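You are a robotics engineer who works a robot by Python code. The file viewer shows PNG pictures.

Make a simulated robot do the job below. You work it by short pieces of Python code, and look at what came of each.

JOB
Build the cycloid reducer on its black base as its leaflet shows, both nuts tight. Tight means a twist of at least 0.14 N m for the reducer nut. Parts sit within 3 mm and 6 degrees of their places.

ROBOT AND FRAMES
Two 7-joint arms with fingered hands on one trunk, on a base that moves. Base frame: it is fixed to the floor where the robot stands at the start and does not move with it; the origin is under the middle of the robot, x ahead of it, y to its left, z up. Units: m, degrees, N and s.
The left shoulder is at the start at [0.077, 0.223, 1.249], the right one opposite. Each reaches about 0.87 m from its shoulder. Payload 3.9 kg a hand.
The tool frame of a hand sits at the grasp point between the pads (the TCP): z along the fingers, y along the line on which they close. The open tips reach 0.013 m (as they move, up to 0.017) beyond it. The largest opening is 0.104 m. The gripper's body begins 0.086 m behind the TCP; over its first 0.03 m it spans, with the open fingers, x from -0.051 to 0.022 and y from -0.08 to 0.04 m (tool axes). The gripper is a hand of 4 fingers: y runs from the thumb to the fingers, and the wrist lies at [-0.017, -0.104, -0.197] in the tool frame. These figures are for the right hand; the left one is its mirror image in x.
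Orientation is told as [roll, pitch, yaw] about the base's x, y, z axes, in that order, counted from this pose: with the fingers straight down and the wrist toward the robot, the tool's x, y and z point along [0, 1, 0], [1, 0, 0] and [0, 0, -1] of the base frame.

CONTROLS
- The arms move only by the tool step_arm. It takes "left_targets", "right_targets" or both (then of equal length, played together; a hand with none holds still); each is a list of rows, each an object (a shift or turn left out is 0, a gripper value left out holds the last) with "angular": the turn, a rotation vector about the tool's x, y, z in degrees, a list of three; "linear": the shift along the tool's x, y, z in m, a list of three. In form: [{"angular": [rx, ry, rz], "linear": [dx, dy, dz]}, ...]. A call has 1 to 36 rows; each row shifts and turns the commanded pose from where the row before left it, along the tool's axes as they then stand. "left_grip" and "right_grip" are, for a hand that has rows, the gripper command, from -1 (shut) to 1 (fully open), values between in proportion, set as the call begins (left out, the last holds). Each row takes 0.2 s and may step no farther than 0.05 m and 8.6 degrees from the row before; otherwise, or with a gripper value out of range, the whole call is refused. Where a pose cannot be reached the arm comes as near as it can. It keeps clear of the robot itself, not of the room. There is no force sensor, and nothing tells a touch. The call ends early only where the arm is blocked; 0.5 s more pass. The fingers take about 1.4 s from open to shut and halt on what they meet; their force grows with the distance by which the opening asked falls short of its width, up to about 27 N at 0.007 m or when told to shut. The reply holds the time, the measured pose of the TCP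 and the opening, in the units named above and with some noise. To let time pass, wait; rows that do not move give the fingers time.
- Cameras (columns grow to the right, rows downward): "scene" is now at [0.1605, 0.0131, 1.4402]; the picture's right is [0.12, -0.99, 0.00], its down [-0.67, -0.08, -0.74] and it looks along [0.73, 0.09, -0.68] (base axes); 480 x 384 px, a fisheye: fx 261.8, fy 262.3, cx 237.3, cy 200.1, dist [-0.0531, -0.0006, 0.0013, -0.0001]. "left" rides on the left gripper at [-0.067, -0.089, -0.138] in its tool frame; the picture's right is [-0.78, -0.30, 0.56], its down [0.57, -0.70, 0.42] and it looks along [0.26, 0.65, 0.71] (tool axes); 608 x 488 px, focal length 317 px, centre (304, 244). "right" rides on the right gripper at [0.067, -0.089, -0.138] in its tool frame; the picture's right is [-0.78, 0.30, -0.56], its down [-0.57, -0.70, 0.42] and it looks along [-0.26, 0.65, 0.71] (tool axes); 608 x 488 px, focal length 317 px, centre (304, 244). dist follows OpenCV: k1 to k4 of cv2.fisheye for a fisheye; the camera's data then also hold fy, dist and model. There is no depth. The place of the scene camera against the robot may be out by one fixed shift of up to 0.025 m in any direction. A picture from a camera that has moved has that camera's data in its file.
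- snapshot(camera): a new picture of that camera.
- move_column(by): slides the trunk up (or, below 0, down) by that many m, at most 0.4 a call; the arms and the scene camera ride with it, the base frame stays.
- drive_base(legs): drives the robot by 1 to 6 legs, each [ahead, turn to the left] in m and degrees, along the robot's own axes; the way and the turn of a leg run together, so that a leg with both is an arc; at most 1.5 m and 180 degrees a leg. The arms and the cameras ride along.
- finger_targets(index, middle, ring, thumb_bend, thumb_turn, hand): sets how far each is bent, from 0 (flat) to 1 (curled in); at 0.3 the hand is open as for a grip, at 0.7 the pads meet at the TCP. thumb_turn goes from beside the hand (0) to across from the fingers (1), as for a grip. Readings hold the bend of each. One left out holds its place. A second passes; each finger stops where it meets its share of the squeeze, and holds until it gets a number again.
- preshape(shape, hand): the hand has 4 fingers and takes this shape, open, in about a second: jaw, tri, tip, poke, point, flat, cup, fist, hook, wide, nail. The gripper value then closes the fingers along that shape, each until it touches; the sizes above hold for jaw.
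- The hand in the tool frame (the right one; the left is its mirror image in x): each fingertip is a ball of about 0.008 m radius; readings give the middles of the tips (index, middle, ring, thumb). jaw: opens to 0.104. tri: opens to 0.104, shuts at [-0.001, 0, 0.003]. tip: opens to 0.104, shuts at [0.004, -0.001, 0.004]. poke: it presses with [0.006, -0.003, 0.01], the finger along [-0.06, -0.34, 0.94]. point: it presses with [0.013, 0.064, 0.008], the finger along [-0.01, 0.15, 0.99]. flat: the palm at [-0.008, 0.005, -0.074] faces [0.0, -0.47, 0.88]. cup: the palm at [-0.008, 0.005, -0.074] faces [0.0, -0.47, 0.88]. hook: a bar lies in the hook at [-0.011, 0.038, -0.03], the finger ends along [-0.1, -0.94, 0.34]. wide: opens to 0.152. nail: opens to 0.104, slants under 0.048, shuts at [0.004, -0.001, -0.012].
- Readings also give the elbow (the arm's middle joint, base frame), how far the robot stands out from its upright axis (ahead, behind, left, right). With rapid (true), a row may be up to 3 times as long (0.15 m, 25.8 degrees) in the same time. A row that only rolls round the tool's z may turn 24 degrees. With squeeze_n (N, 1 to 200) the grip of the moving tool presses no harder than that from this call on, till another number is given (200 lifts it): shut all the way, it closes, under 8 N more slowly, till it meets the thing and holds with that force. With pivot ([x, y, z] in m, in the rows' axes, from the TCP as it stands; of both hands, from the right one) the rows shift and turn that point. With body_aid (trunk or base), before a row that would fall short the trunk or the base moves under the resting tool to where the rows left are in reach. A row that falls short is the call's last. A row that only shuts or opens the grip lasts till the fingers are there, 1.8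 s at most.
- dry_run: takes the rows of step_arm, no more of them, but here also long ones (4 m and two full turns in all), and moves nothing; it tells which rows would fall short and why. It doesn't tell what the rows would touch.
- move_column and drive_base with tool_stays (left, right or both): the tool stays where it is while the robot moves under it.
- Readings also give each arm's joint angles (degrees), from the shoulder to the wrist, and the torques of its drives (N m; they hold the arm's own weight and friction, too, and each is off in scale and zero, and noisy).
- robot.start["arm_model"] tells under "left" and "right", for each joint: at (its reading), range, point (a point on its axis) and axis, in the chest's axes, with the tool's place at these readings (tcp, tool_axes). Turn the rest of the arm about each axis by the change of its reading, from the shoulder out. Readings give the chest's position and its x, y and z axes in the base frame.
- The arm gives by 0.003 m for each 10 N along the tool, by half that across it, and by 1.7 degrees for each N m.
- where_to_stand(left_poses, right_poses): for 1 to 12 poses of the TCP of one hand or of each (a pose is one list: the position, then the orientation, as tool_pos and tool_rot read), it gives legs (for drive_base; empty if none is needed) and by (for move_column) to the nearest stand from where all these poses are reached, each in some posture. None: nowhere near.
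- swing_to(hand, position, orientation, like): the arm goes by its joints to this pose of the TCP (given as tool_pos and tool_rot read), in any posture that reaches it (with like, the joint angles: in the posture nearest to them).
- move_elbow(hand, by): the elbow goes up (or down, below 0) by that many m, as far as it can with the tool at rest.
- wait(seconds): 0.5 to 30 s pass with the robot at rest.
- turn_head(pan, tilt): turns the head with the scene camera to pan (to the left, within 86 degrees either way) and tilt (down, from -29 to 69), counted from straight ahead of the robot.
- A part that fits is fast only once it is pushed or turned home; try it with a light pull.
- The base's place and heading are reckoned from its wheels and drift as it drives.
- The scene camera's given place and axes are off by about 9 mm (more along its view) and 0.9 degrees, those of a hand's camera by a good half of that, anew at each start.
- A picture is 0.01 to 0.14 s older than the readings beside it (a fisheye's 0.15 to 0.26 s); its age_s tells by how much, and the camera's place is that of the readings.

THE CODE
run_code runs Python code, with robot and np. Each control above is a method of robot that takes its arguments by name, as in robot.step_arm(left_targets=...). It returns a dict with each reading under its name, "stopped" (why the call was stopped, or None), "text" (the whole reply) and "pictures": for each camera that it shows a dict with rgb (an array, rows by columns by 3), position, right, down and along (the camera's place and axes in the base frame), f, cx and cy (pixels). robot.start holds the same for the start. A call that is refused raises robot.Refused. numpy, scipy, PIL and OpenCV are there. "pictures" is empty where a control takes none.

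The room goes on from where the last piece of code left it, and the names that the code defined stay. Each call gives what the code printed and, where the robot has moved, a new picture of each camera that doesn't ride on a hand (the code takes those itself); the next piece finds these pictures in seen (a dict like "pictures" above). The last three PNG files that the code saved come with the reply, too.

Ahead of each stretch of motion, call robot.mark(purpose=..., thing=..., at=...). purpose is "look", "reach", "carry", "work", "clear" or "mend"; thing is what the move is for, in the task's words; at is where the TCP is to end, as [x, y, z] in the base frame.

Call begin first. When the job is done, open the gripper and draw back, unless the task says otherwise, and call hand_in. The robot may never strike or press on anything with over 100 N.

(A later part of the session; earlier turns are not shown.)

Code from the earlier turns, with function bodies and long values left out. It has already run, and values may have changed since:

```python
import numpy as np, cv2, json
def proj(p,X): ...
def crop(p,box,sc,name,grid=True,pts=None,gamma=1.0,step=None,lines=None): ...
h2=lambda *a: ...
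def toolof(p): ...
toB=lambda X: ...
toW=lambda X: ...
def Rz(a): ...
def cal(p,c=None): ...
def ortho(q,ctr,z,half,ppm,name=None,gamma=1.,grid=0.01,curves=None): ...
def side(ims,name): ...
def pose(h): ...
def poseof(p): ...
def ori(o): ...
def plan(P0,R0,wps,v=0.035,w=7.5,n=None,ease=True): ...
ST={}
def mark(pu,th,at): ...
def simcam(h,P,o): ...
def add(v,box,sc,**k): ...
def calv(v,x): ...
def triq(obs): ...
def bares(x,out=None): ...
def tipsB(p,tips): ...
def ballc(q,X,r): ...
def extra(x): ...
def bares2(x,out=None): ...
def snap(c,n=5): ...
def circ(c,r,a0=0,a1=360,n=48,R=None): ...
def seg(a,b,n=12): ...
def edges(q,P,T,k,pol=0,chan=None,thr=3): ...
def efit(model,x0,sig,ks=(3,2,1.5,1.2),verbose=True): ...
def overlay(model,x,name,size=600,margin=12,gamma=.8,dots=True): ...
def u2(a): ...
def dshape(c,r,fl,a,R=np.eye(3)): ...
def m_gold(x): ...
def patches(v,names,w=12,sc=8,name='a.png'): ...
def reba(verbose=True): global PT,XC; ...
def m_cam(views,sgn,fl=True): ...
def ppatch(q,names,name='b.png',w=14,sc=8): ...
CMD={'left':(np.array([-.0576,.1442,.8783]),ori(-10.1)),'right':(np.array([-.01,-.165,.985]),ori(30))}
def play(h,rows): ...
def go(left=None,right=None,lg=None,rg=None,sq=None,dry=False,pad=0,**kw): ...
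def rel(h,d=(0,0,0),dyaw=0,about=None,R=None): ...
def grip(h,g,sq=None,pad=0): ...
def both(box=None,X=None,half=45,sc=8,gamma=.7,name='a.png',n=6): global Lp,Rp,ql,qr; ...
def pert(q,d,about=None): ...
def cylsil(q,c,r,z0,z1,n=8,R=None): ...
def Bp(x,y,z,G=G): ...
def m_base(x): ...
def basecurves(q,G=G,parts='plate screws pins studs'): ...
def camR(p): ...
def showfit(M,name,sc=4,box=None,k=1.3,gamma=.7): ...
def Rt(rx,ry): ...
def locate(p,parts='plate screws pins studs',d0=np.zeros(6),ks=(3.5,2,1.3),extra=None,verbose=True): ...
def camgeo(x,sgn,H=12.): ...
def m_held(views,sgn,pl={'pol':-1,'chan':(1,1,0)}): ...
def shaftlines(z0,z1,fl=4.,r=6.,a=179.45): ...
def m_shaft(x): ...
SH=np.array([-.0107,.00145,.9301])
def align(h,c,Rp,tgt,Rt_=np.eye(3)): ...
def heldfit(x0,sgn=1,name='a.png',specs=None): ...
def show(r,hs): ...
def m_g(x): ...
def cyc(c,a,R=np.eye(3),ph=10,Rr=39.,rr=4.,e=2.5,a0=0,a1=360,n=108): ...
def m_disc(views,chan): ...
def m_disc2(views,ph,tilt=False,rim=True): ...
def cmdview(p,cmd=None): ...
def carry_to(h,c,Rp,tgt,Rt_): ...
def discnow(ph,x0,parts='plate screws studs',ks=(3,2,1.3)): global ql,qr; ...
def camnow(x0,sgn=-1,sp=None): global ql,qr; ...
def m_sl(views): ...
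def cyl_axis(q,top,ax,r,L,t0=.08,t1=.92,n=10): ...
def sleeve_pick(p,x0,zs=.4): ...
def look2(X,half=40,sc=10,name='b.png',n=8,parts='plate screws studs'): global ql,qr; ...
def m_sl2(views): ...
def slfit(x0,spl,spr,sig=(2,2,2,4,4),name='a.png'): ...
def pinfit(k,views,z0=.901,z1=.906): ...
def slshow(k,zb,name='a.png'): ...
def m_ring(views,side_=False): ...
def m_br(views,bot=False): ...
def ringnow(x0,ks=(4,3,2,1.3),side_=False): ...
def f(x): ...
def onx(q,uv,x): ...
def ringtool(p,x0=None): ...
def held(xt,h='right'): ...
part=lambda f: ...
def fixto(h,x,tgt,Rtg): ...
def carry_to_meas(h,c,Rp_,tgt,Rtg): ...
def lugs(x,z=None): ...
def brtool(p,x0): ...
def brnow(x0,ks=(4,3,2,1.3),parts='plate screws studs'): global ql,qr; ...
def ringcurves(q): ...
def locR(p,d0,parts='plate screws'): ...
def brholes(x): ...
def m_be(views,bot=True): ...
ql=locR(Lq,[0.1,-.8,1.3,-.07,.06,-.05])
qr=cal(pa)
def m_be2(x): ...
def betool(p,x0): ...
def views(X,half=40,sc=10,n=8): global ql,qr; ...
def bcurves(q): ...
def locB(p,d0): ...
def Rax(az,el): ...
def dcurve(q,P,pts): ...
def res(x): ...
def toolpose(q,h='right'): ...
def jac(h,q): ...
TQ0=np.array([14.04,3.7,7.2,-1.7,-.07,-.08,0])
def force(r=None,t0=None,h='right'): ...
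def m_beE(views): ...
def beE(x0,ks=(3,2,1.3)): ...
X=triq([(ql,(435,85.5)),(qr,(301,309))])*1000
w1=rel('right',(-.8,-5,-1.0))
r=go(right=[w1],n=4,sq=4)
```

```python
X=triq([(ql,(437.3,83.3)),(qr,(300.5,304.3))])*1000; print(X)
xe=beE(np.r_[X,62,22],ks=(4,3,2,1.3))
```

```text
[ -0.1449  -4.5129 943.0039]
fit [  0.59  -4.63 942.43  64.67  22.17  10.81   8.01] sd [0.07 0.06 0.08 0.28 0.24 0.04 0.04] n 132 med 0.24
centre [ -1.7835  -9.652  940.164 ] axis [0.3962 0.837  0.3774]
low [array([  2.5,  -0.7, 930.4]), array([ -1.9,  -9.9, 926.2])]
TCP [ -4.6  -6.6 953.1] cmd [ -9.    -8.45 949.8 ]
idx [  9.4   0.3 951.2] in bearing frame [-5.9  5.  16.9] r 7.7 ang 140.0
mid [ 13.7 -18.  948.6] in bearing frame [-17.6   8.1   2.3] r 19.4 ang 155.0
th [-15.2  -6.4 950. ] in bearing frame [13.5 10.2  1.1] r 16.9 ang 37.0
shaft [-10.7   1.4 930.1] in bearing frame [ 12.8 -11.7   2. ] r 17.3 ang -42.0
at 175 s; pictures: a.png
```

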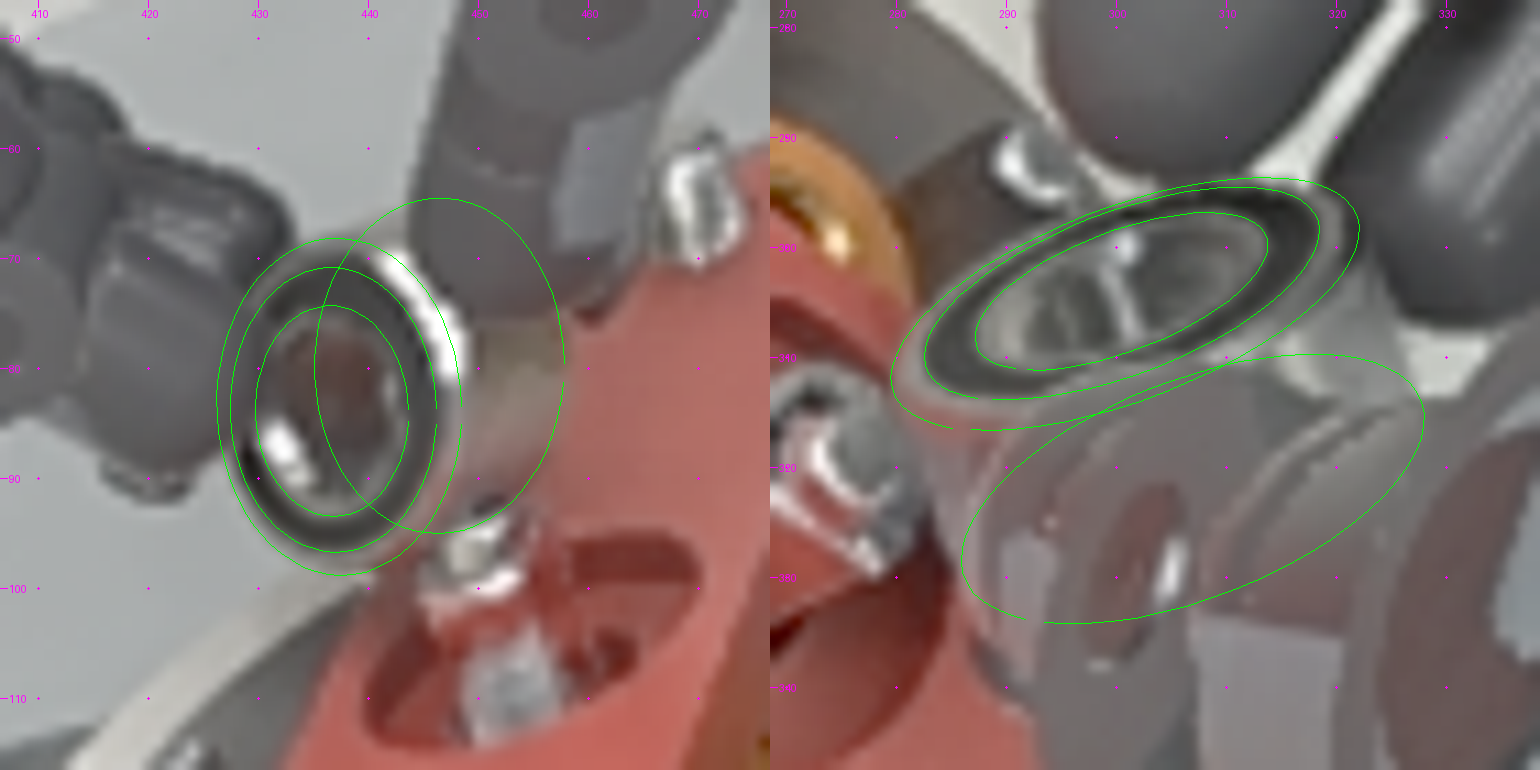

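```python
w1=rel('right',(-3.5,-7,-2.2))
mark('mend','bearing',w1[0])
r=go(right=[w1],n=5); force(); print(r['right_bend'])
views([-.003,-.013,.938],half=40,sc=10,n=6)
try: xe=beE(np.r_[-1.5,-8.5,942.5,60,36],ks=(5,4,3,2,1.3))
except Exception as e: print(e)
```

```text
right at [ -9.9 -15.  949.7] err [2.6 0.4 2.1] rpy [-0.07 -2.15 -0.18] w 0.0141 q [89.7, 49.0, -93.1, 114.2, -131.1, 70.3, -82.5] tips [[7.0, 13.9, 2.5], [-10.3, 15.8, 3.8], [-30.0, -5.3, -61.0], [1.1, -11.3, 2.6]]
   tq [13.23, 1.36, 7.01, 0.24, 0.93, -0.86, 0.07]
force on hand [ 4.  -2.9  1.2] 5.1
[0.66, 0.63, 1.0, 0.65, 1.0]
left view shift [-0.24 -0.13  0.72  0.17  0.18 -0.14] n 390 inl 326 med 0.15
right view shift [ 1.02  0.34  0.36 -0.02 -0.01  0.06] n 362 inl 296 med 0.14
fit [ -2.04 -10.14 941.04  50.77  41.24  10.91   7.77] sd [0.07 0.07 0.09 0.38 0.29 0.04 0.05] n 107 med 0.21
centre [ -4.8914 -13.6381 937.0893] axis [0.4755 0.5825 0.6592]
low [array([  3.1,  -3.9, 931.1]), array([ -2.2, -10.3, 923.8])]
TCP [ -8.9 -14.6 950.1] cmd [-12.5  -15.45 947.6 ]
idx [  5.1  -7.7 948.1] in bearing frame [-4.   1.  15.5] r 4.1 ang 165.0
mid [  7.1 -25.  946.9] in bearing frame [-16.4   8.2   5.5] r 18.3 ang 154.0
th [-20.  -13.5 947.1] in bearing frame [11.8 13.7 -0.6] r 18.1 ang 49.0
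shaft [-10.7   1.4 930.1] in bearing frame [ 14.  -10.5   1.4] r 17.6 ang -37.0
at 176 s; pictures: scene, b.png, a.png
```

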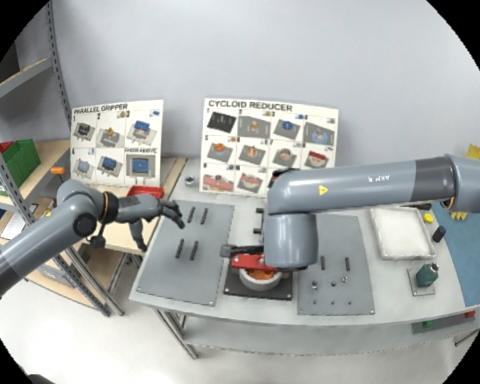

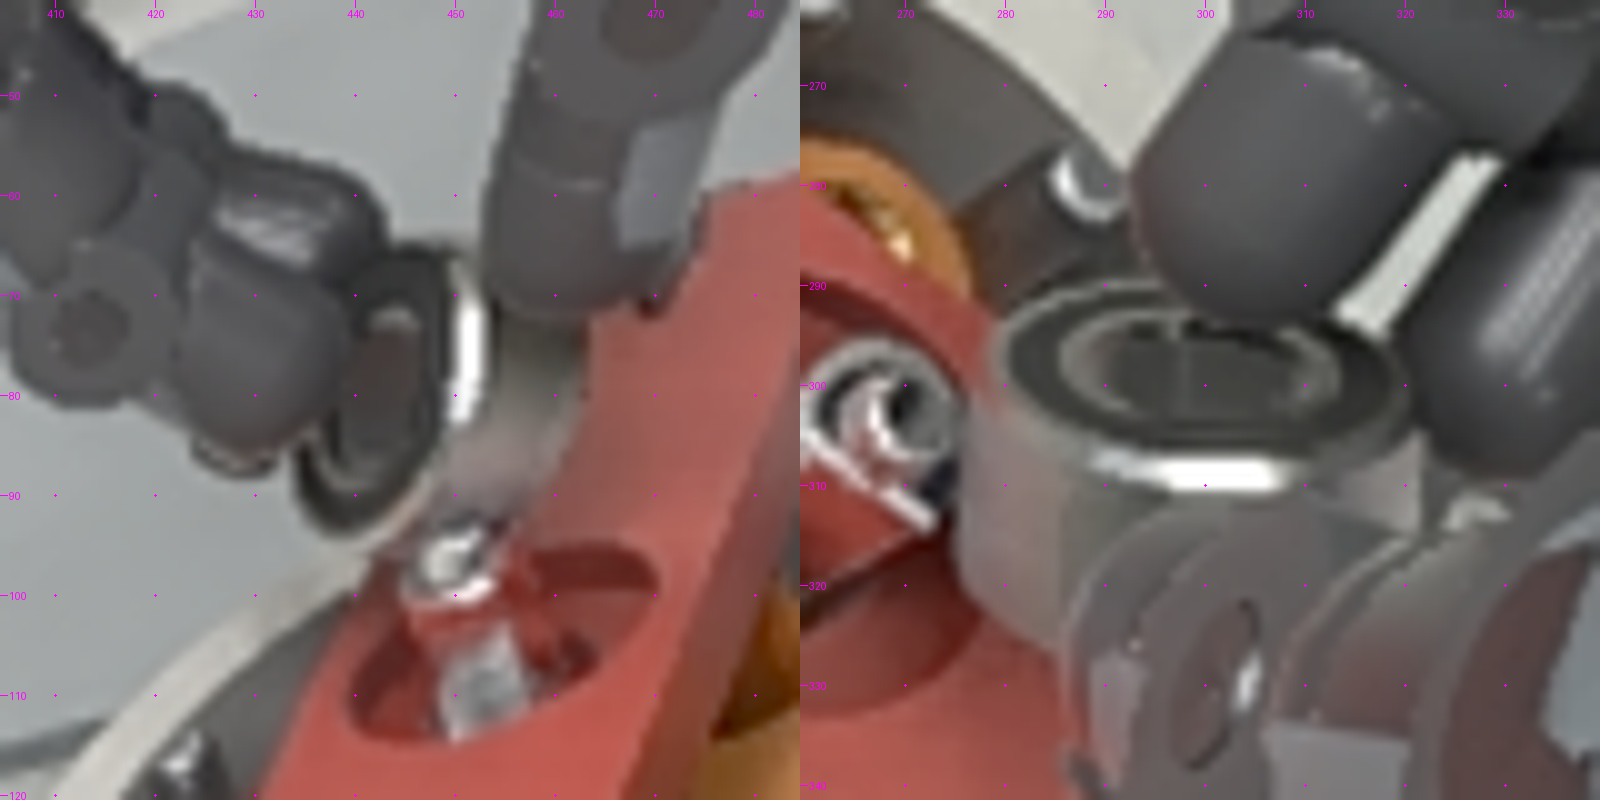

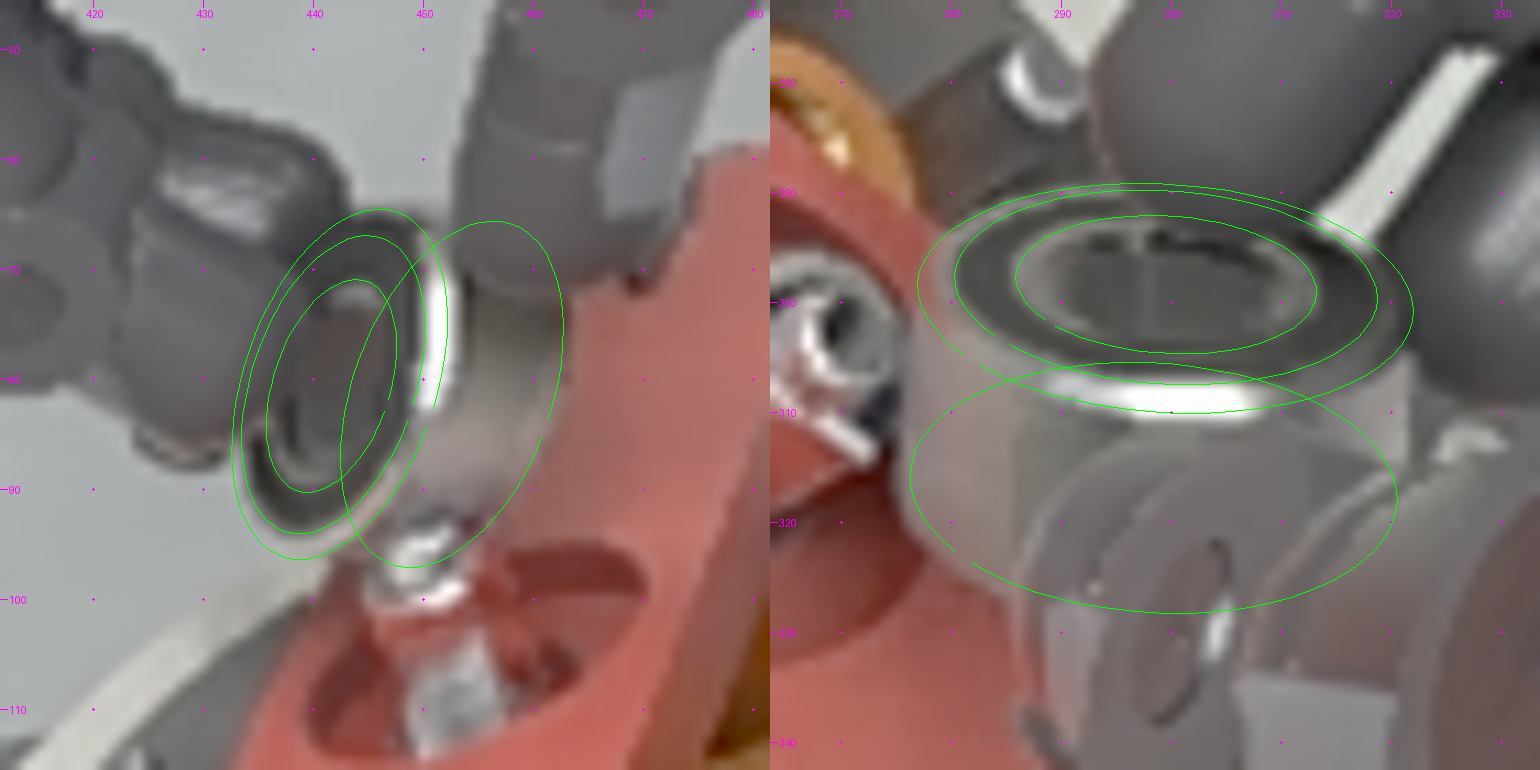

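```python
w1=rel('right',(-.5,-6,-3.2))
mark('mend','bearing',w1[0])
r=go(right=[w1],n=5,sq=3); force(); print(r['right_bend'])
views([-.006,-.018,.934],half=40,sc=10,n=6)
```

```text
right at [-12.  -19.8 944.8] err [1.  1.7 0.4] rpy [ 0.01 -1.98  0.01] w 0.013 q [89.2, 50.0, -93.6, 115.1, -131.7, 69.6, -82.4] tips [[7.0, 13.9, 2.5], [-10.8, 13.8, 3.3], [-30.1, -5.5, -59.9], [1.1, -11.3, 2.6]]
   tq [12.58, 2.81, 7.04, -0.84, 0.23, -0.54, -0.01]
force on hand [ 0.8 -1.9  2.5] 3.3
[0.66, 0.66, 0.99, 0.65, 1.0]
left view shift [-0.15 -0.22  0.69  0.17  0.18 -0.14] n 381 inl 317 med 0.15
right view shift [ 0.19 -0.48  1.12 -0.02  0.04  0.03] n 363 inl 299 med 0.15
at 178 s; pictures: scene, b.png
```

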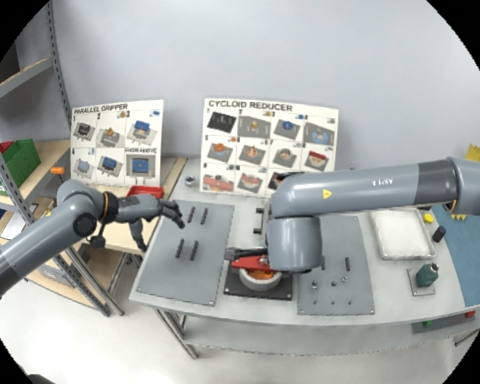

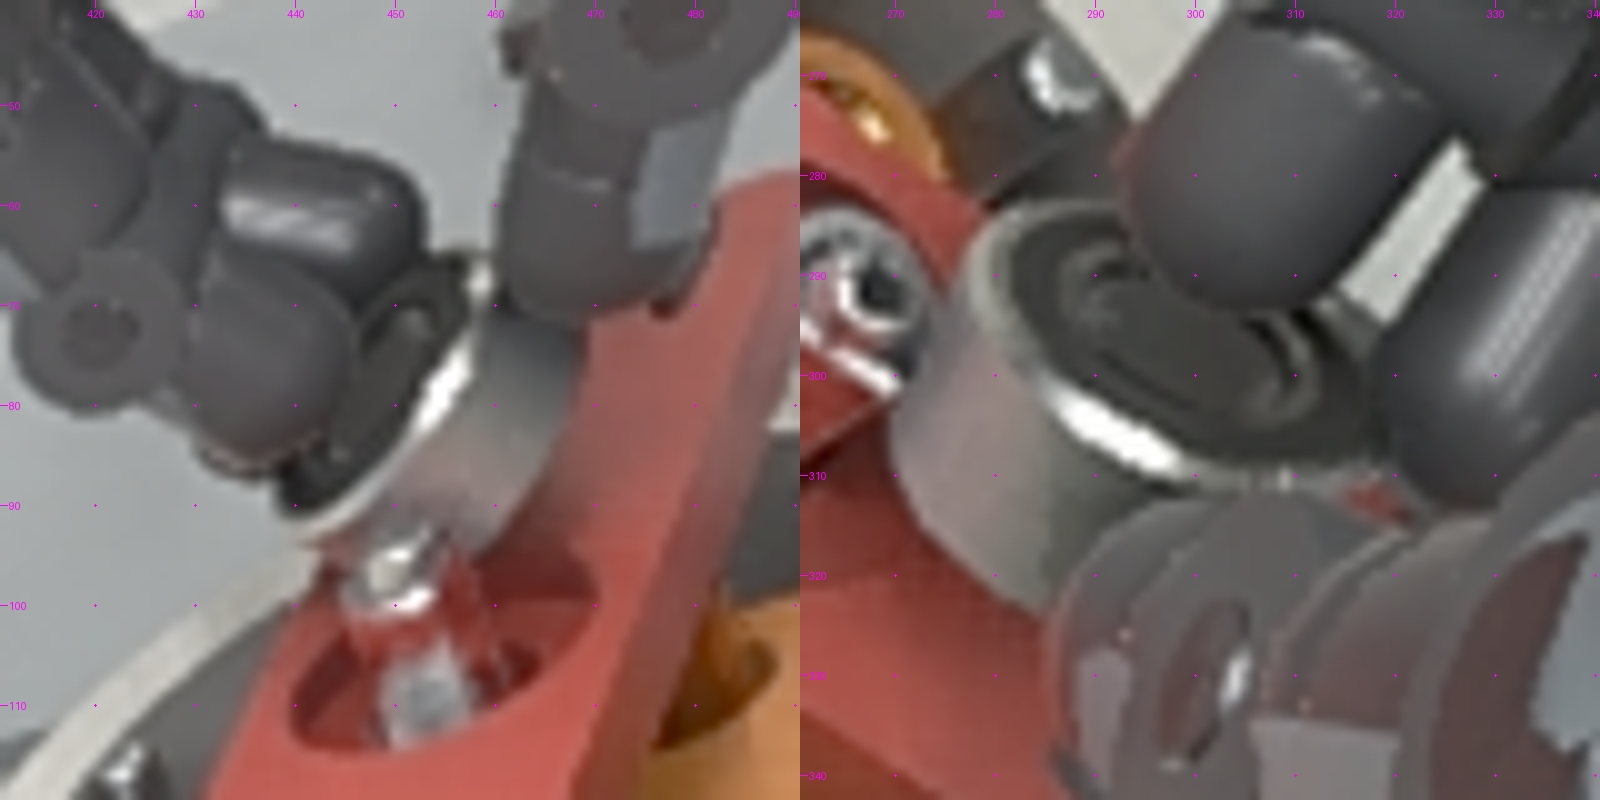

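```python
X=triq([(ql,(448,77.5)),(qr,(299.5,295.5))])*1000; print(X)
xe=beE(np.r_[X,35,52],ks=(4,3,2,1.3))
```

```text
[ -6.2707 -13.4193 940.6008]
fit [ -5.7  -13.85 939.74  28.15  57.86  11.71   8.04] sd [0.07 0.07 0.09 0.58 0.3  0.05 0.05] n 89 med 0.25
centre [ -8.5134 -15.353  934.6643] axis [0.4691 0.251  0.8467]
low [array([  3.6,  -8.9, 932.5]), array([ -1.5, -11.6, 923.2])]
TCP [-11.8 -20.2 946. ] cmd [-13.   -21.45 944.4 ]
idx [  2.2 -13.2 943.9] in bearing frame [-3.2 -3.9 13.4] r 5.1 ang -129.0
mid [  2.2 -31.  943.1] in bearing frame [-18.8   2.8   8.2] r 19.1 ang 172.0
th [-23.  -19.1 943. ] in bearing frame [ 3.5 16.7 -0.7] r 17.1 ang 78.0
shaft [-10.7   1.4 930.1] in bearing frame [15.8 -7.5 -0.7] r 17.5 ang -25.0
at 178 s; pictures: a.png
```

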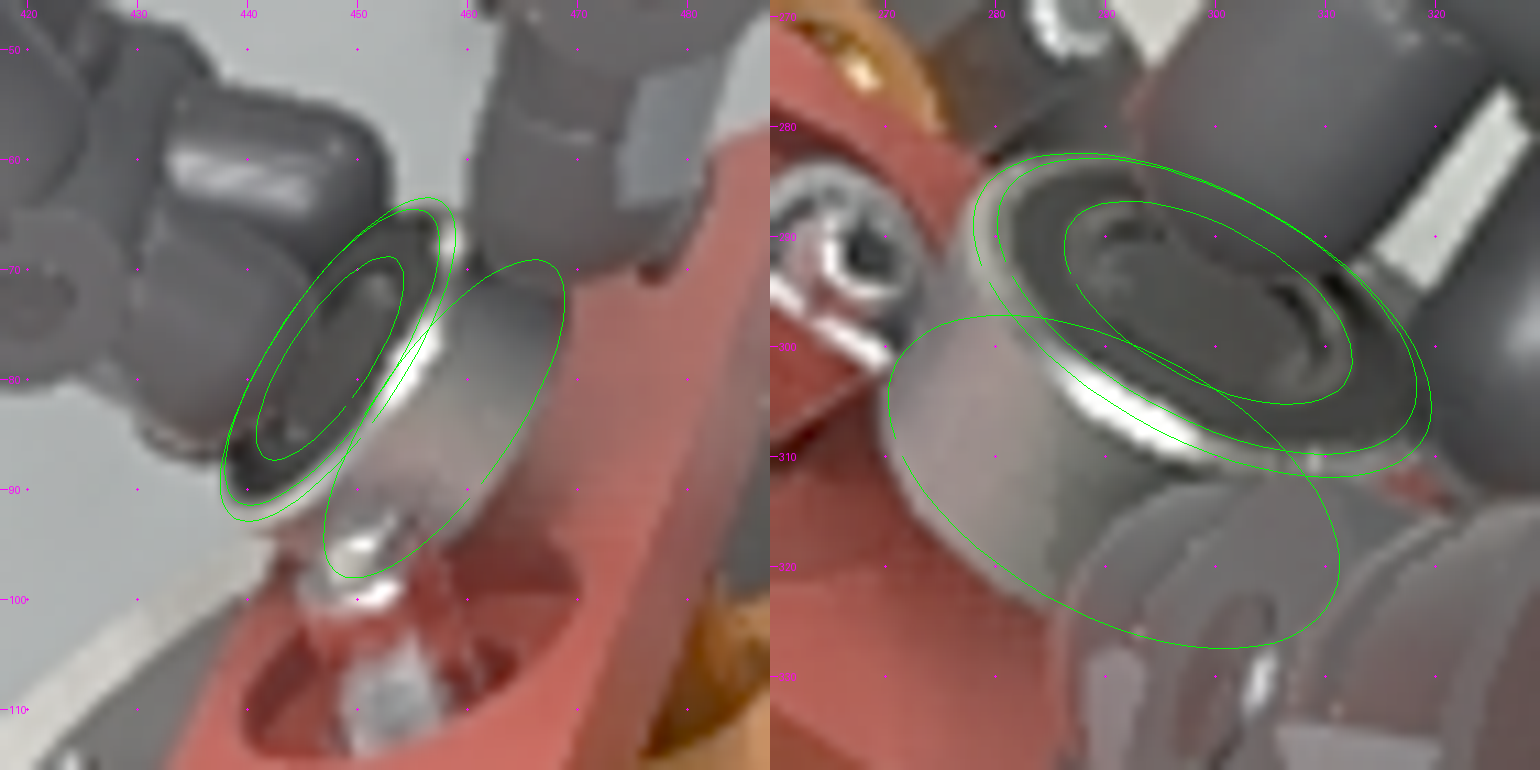

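```python
mark('mend','bearing',CMD['right'][0])
r=grip('right',-.15,pad=3); force()
views([-.012,-.018,.93],half=45,sc=9,n=6)
```

```text
right at [-12.3 -19.4 944.8] err [0.7 2.  0.4] rpy [ 0.02 -1.95  0.07] w 0.0418 q [89.2, 50.0, -93.6, 115.1, -131.7, 69.5, -82.5] tips [[9.6, 29.4, 4.3], [-10.4, 28.7, 4.5], [-30.4, -7.8, -54.6], [-0.4, -30.1, 2.8]]
   tq [13.88, 3.15, 6.73, -1.68, 0.08, -0.03, -0.04]
force on hand [0.5 0.2 0.7] 0.8
left view shift [-0.11 -0.22  0.56  0.2   0.21 -0.14] n 390 inl 322 med 0.15
right view shift [ 0.15 -0.76  0.92 -0.02  0.08  0.04] n 370 inl 297 med 0.16
at 179 s; pictures: scene, b.png
```

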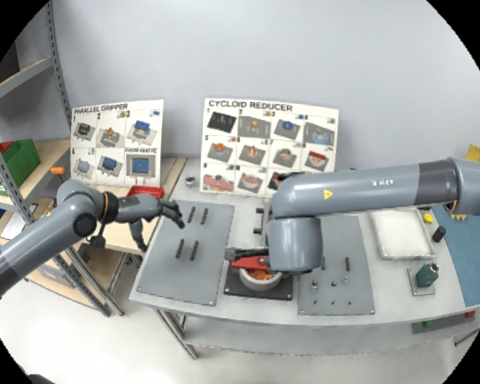

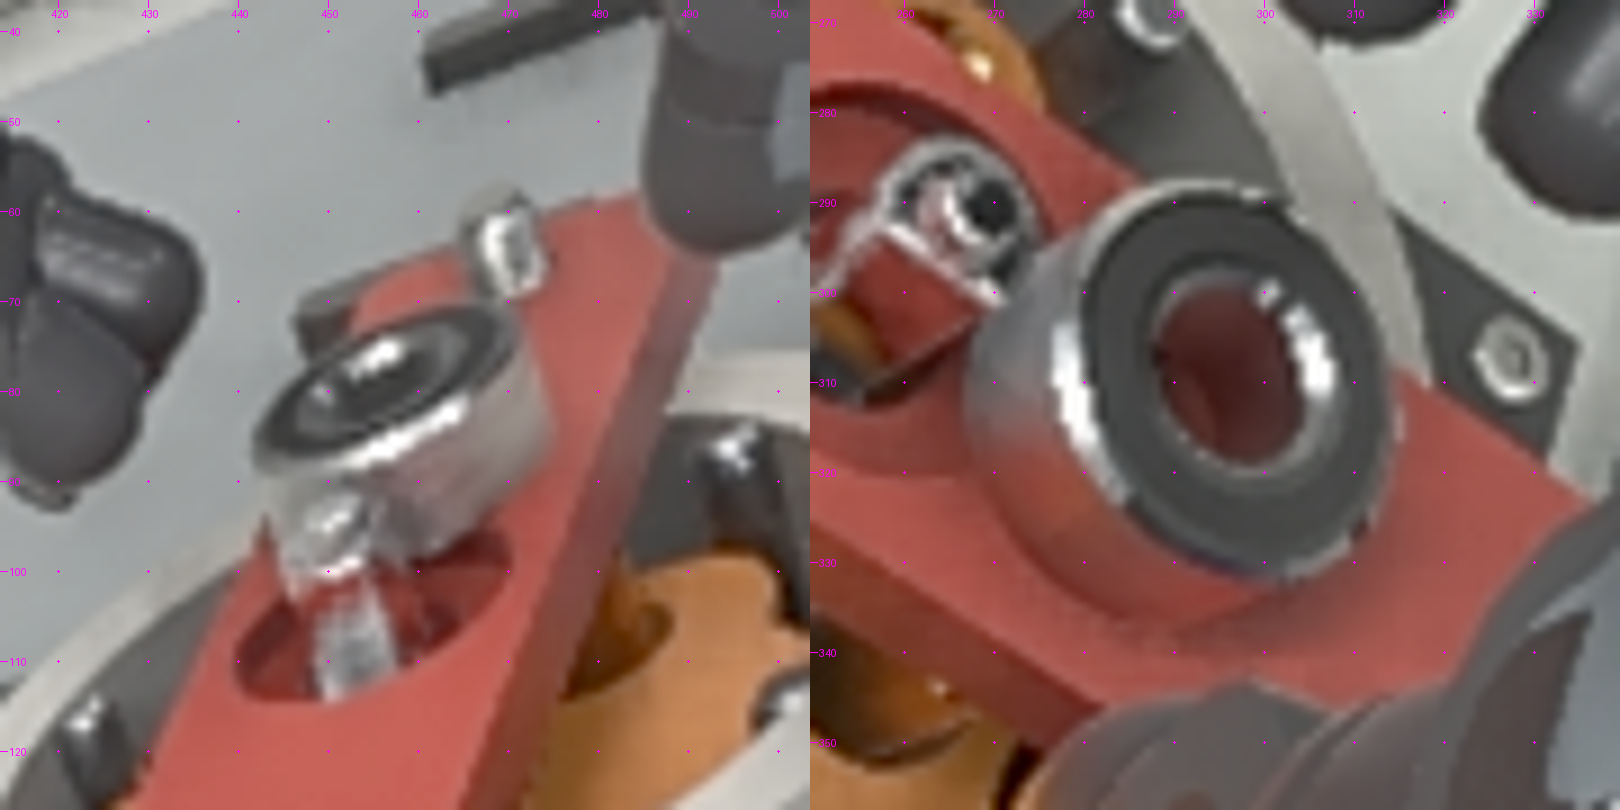

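```python
X=triq([(ql,(455.8,78.5)),(qr,(296.5,309.3))])*1000; print(X)
def m_be3(views):
    def m(x):
        c=x[:3]/1000;R=Rt(x[3],x[4]);Ro,H,r1,r2=x[5:9]/1000;out=[]
        for q in views:
            az=np.degrees(np.arctan2(*(R.T@(q['position']-c))[[1,0]]))
            out+=[(q,circ(c,r1,n=40,R=R),{'pol':-1,'thr':4}),(q,circ(c,r2,n=30,R=R),{'pol':1,'thr':4})]
            out.append((q,circ(c-R[:,2]*.0006,Ro,az+100,az+260,16,R),{}))
            out.append((q,circ(c-R[:,2]*(H-.0005),Ro,az-85,az+85,24,R),{}))
            for s in(88,-88):
                e=R@u2(az+s)*Ro; out.append((q,seg(c+e-R[:,2]*.002,c+e-R[:,2]*(H-.002),6),{}))
        return out
    return m
xf=efit(m_be3([ql,qr]),np.r_[X,0,0,12.8,12,11.2,7.9],[2,2,2,1,1,.5,1,.5,.5],ks=(3,2,1.3))
side([showfit([k for k in m_be3([ql,qr])(xf) if k[0] is q],None,s) for q,s in((ql,14),(qr,11))],'a.png')
Pt,Rtl=toolpose(qr); print(Pt*1000,CMD['right'][0]*1000)
```

```text
[-11.2562 -17.169  934.712 ]
fit [-10.76 -17.67 934.46   1.04   0.17  12.78  12.59  11.91   7.23] sd [0.05 0.05 0.07 0.24 0.26 0.04 0.09 0.04 0.05] n 218 med 0.31
[-12.111  -20.1886 945.7121] [-13.   -21.45 944.4 ]
at 179 s; pictures: a.png
```

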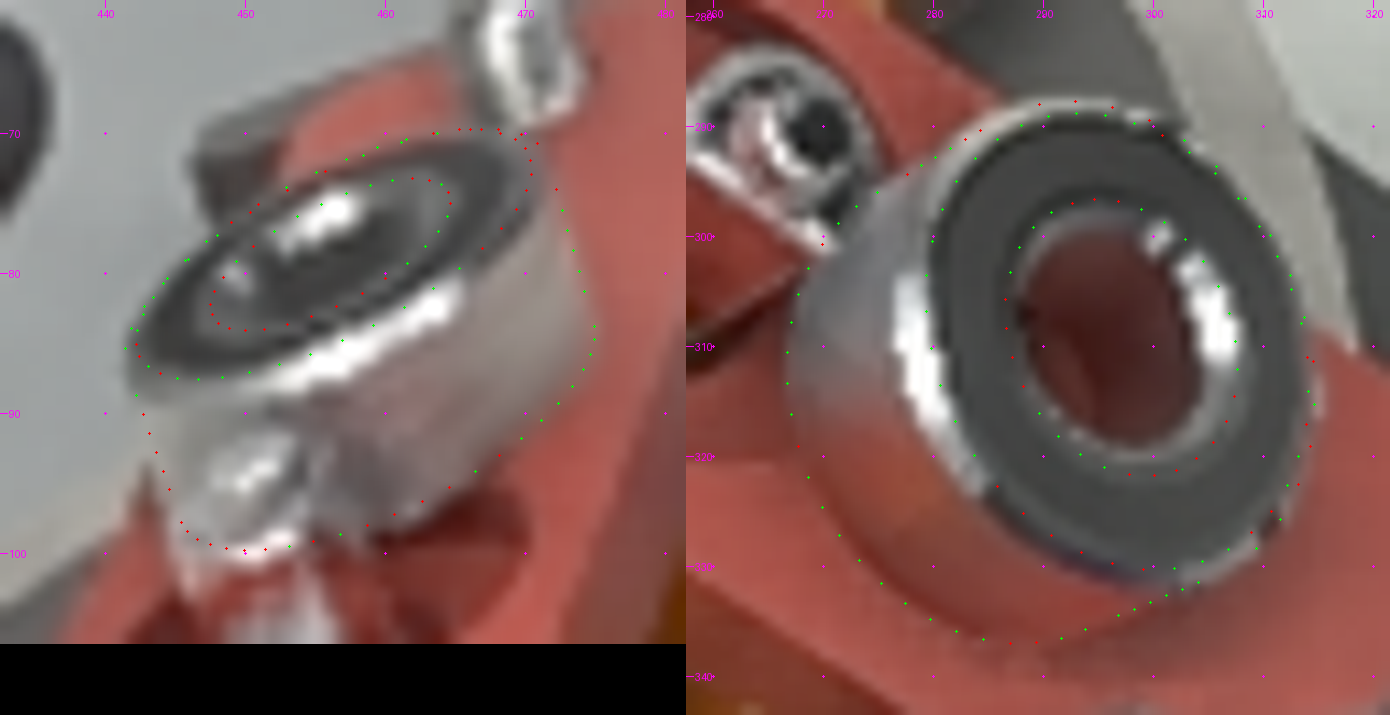

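```python
Pg=np.array([-.0114,-.0184,.9311])
mark('mend','bearing',Pg)
r=go(right=[(Pg+[0,0,.006],[0,-2,0]),(Pg,[0,-2,0])],v=.005)
r=grip('right',-1,sq=12,pad=3); force()
views([-.011,-.018,.93],half=45,sc=9,n=4)
Pt,Rtl=toolpose(qr); print(Pt*1000,[( (Pt+Rtl@t)*1000).round(1) for t in ST['right_fingertips']])
```

```text
right at [-13.  -17.8 932.8] err [-1.6  0.6  1.7] rpy [ 0.02 -1.94  0.11] w 0.0418 q [88.1, 48.5, -94.3, 113.7, -133.3, 69.1, -81.7] tips [[9.6, 29.4, 4.3], [-10.4, 28.7, 4.5], [-30.4, -7.8, -54.6], [-0.4, -30.1, 2.8]]
   tq [13.37, 2.95, 6.55, -1.61, 0.07, -0.06, -0.02]
right at [-12.9 -17.4 932.9] err [-1.5  1.   1.8] rpy [ 0.04 -1.95  0.11] w 0.018 q [88.1, 48.4, -94.3, 113.6, -133.3, 69.1, -81.7] tips [[7.8, 17.5, 3.8], [-10.7, 15.8, 3.9], [-29.9, -7.2, -61.4], [-0.3, -16.7, 2.0]]
   tq [13.16, 3.46, 7.26, -1.55, 0.15, -0.15, -0.04]
force on hand [ 0.7 -0.3  0.6] 1.0
left view shift [-0.07 -0.29  0.6   0.17  0.18 -0.12] n 372 inl 302 med 0.17
right view shift [ 2.62 -0.06 -0.09 -0.02  0.06  0.05] n 345 inl 262 med 0.17
[-10.2135 -17.4761 932.778 ] [array([  7.4,  -9.6, 929.6]), array([  5.7, -28.1, 929.4]), array([-19.4, -47.4, 993.9]), array([-26.8, -17.8, 930.2])]
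at 183 s; pictures: scene, b.png
```

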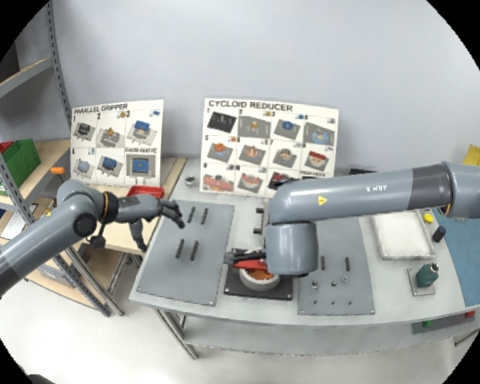

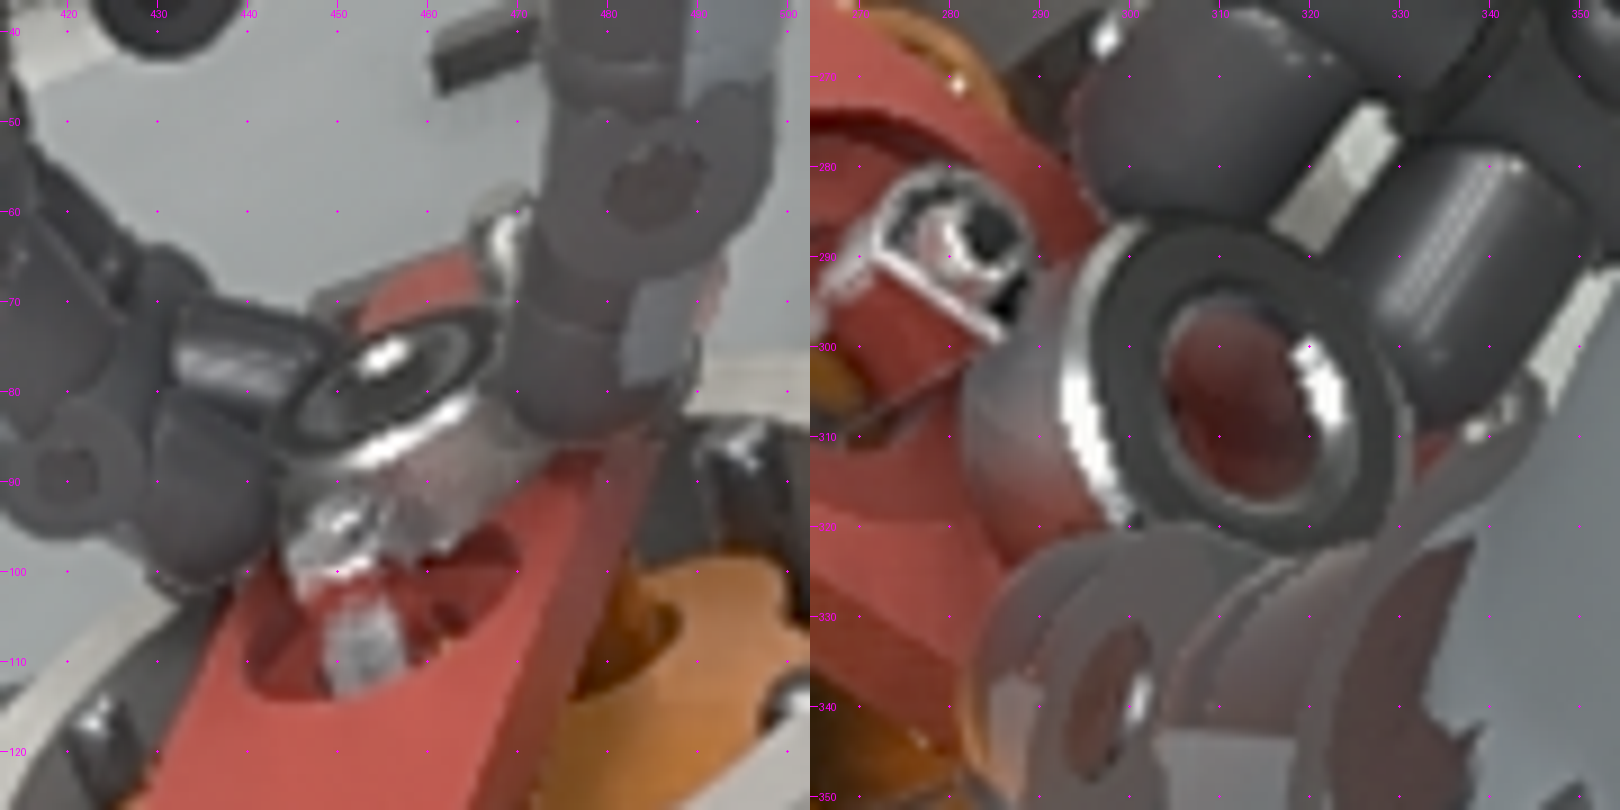

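```python
w1=rel('right',(0,0,14.5))
mark('carry','bearing',w1[0]+[0,.019,0])
r=go(right=[w1],v=.005); force()
views([-.011,-.015,.94],half=45,sc=9,n=6)
def benow(x0,ks=(3,2,1.3)):
    m=m_be3([ql,qr]); x=efit(m,np.r_[x0[:5],12.8,12.6,11.6,7.7],[2,2,2,3,3,.02,.02,.2,.2],ks=ks)
    side([showfit([k for k in m(x) if k[0] is q],None,s) for q,s in((ql,14),(qr,11))],'a.png'); return x
xf=benow([-10.8,-17.5,948.5,0,0])
```

```text
right at [-10.  -16.  944.4] err [ 1.4  2.4 -1.2] rpy [ 0.05 -1.86  0.04] w 0.0179 q [89.2, 49.4, -93.5, 114.3, -131.5, 69.5, -82.7] tips [[7.8, 17.5, 3.8], [-10.7, 15.8, 3.9], [-30.0, -5.8, -63.4], [-0.3, -16.7, 2.0]]
   tq [14.15, 3.73, 7.03, -1.65, 0.15, 0.03, -0.09]
force on hand [ 1.1  0.8 -0.7] 1.5
left view shift [-0.1  -0.24  0.68  0.13  0.19 -0.17] n 380 inl 323 med 0.14
right view shift [ 0.15 -0.92  0.79 -0.02 -0.03  0.13] n 368 inl 294 med 0.17
fit [-10.06 -16.62 947.25   1.31   0.84  12.8   12.62  11.7    7.96] sd [0.04 0.05 0.05 0.22 0.25 0.02 0.02 0.05 0.05] n 179 med 0.2
at 184 s; pictures: scene, b.png, a.png
```

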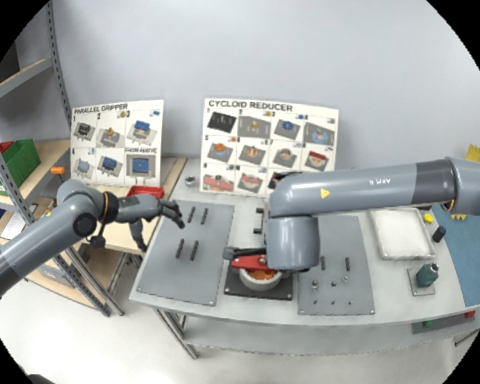

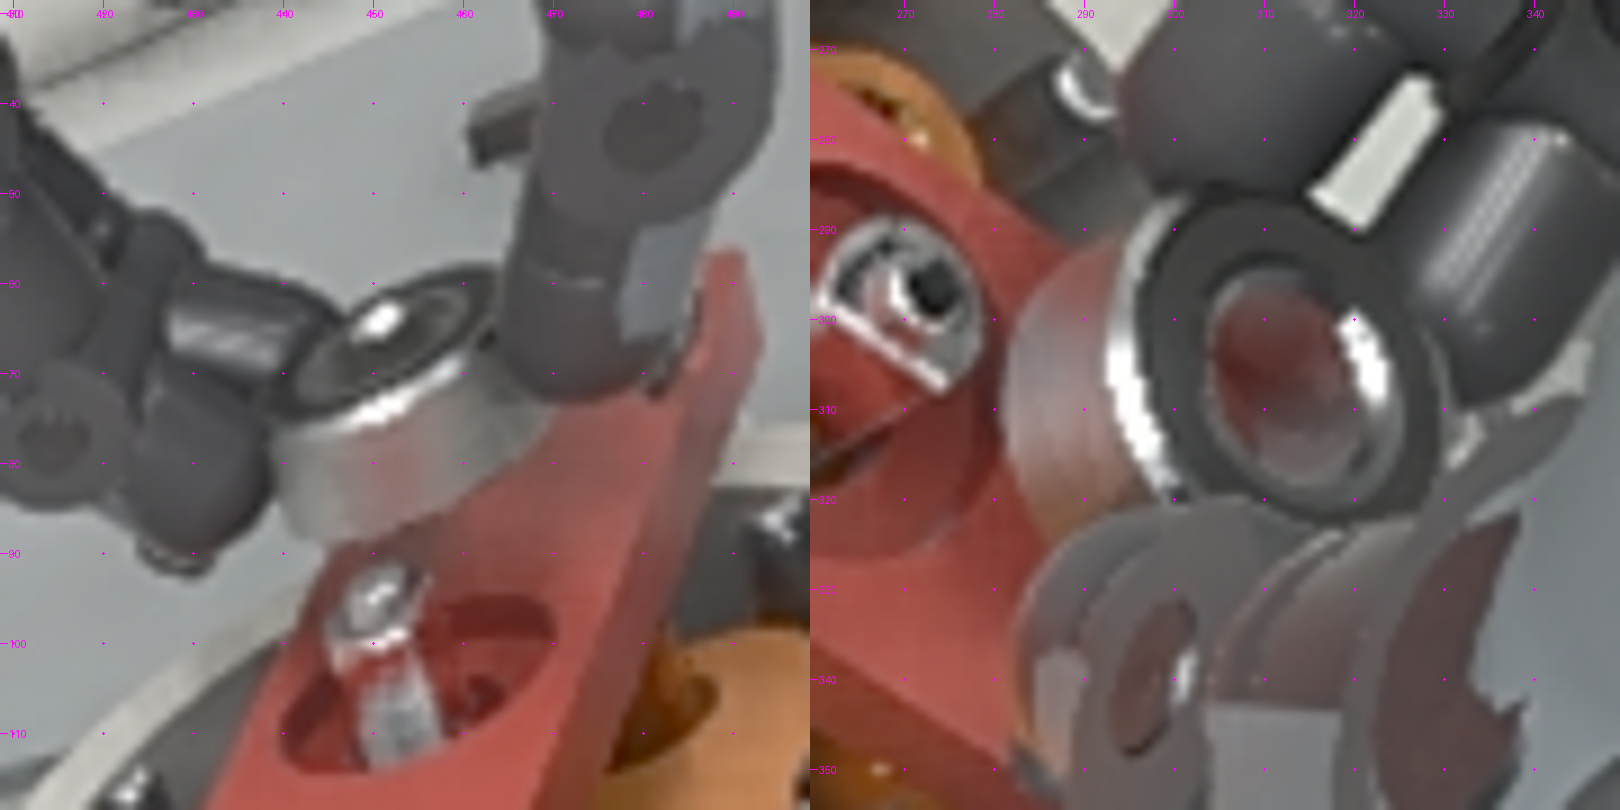

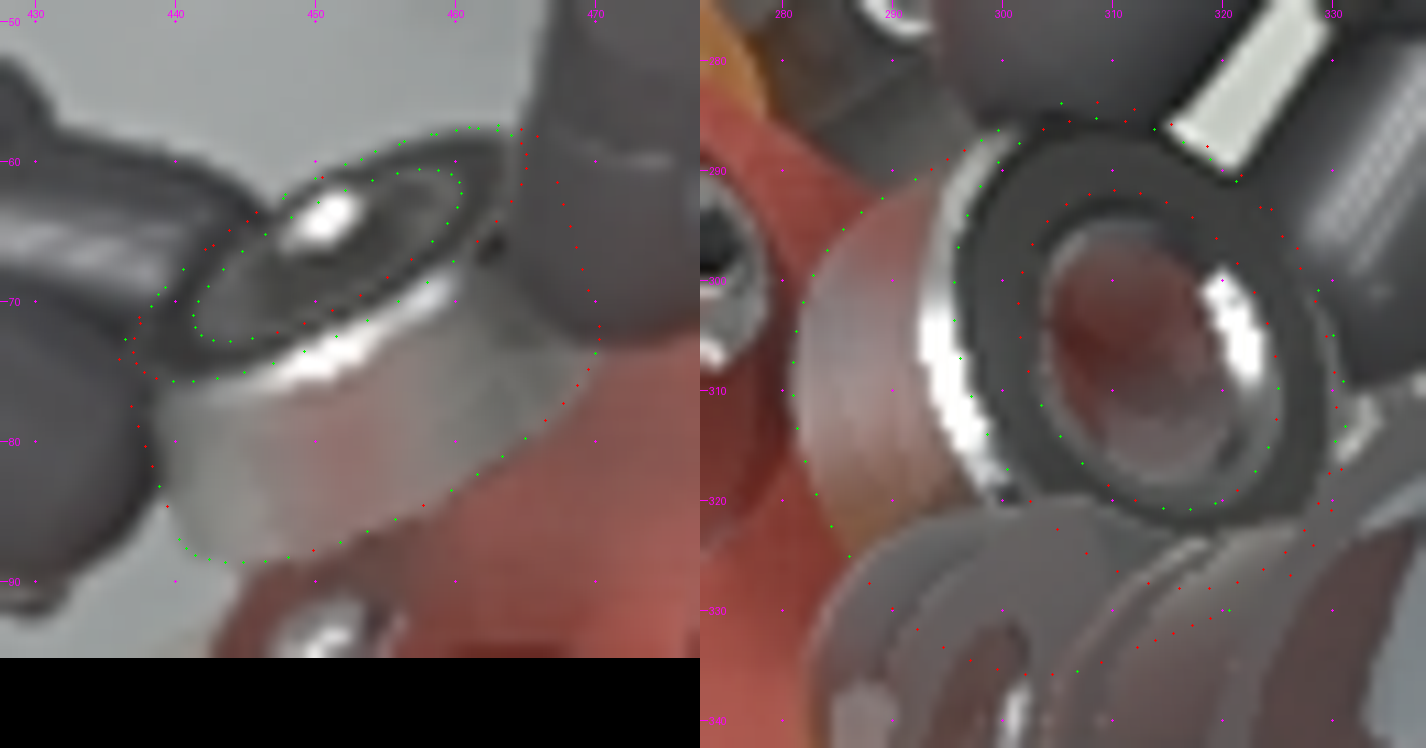

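```python
print('nub',triq([(ql,(450.3,94.5)),(qr,(271.5,295.7))])*1000)
d=(np.array(SH[:2])*1000+[.1,.1])-xf[:2]; print(d)
w0=rel('right',(d[0]*.3,d[1]*.3,2)); w1=rel('right',(d[0],d[1],.5))
mark('carry','bearing',w1[0])
r=go(right=[w0,w1],v=.006); force()
views([SH[0],SH[1],.938],half=45,sc=9,n=8)
xf=benow([SH[0]*1000,SH[1]*1000,947.7,1,.5])
```

```text
nub [-10.0837   2.4245 932.7027]
[-0.5442 18.1736]
right at [ -9.8   2.2 947.1] err [2.2 2.5 1. ] rpy [ 0.01 -1.86  0.09] w 0.0179 q [90.8, 45.9, -93.6, 112.3, -130.1, 70.4, -81.6] tips [[7.8, 17.5, 3.8], [-10.7, 15.8, 3.9], [-30.0, -5.8, -63.4], [-0.3, -16.7, 2.0]]
   tq [14.17, 3.67, 6.86, -1.89, 0.06, -0.08, 0.0]
force on hand [0.2 0.2 0.3] 0.4
left view shift [-0.06 -0.16  0.59  0.14  0.17 -0.14] n 385 inl 319 med 0.15
right view shift [-0.65 -0.81  0.77 -0.06 -0.06  0.03] n 332 inl 259 med 0.2
fit [-10.82   1.79 950.02   1.14   1.45  12.81  12.62  11.76   7.89] sd [0.05 0.06 0.05 0.23 0.28 0.02 0.02 0.06 0.05] n 182 med 0.26
at 185 s; pictures: scene, b.png, a.png
```

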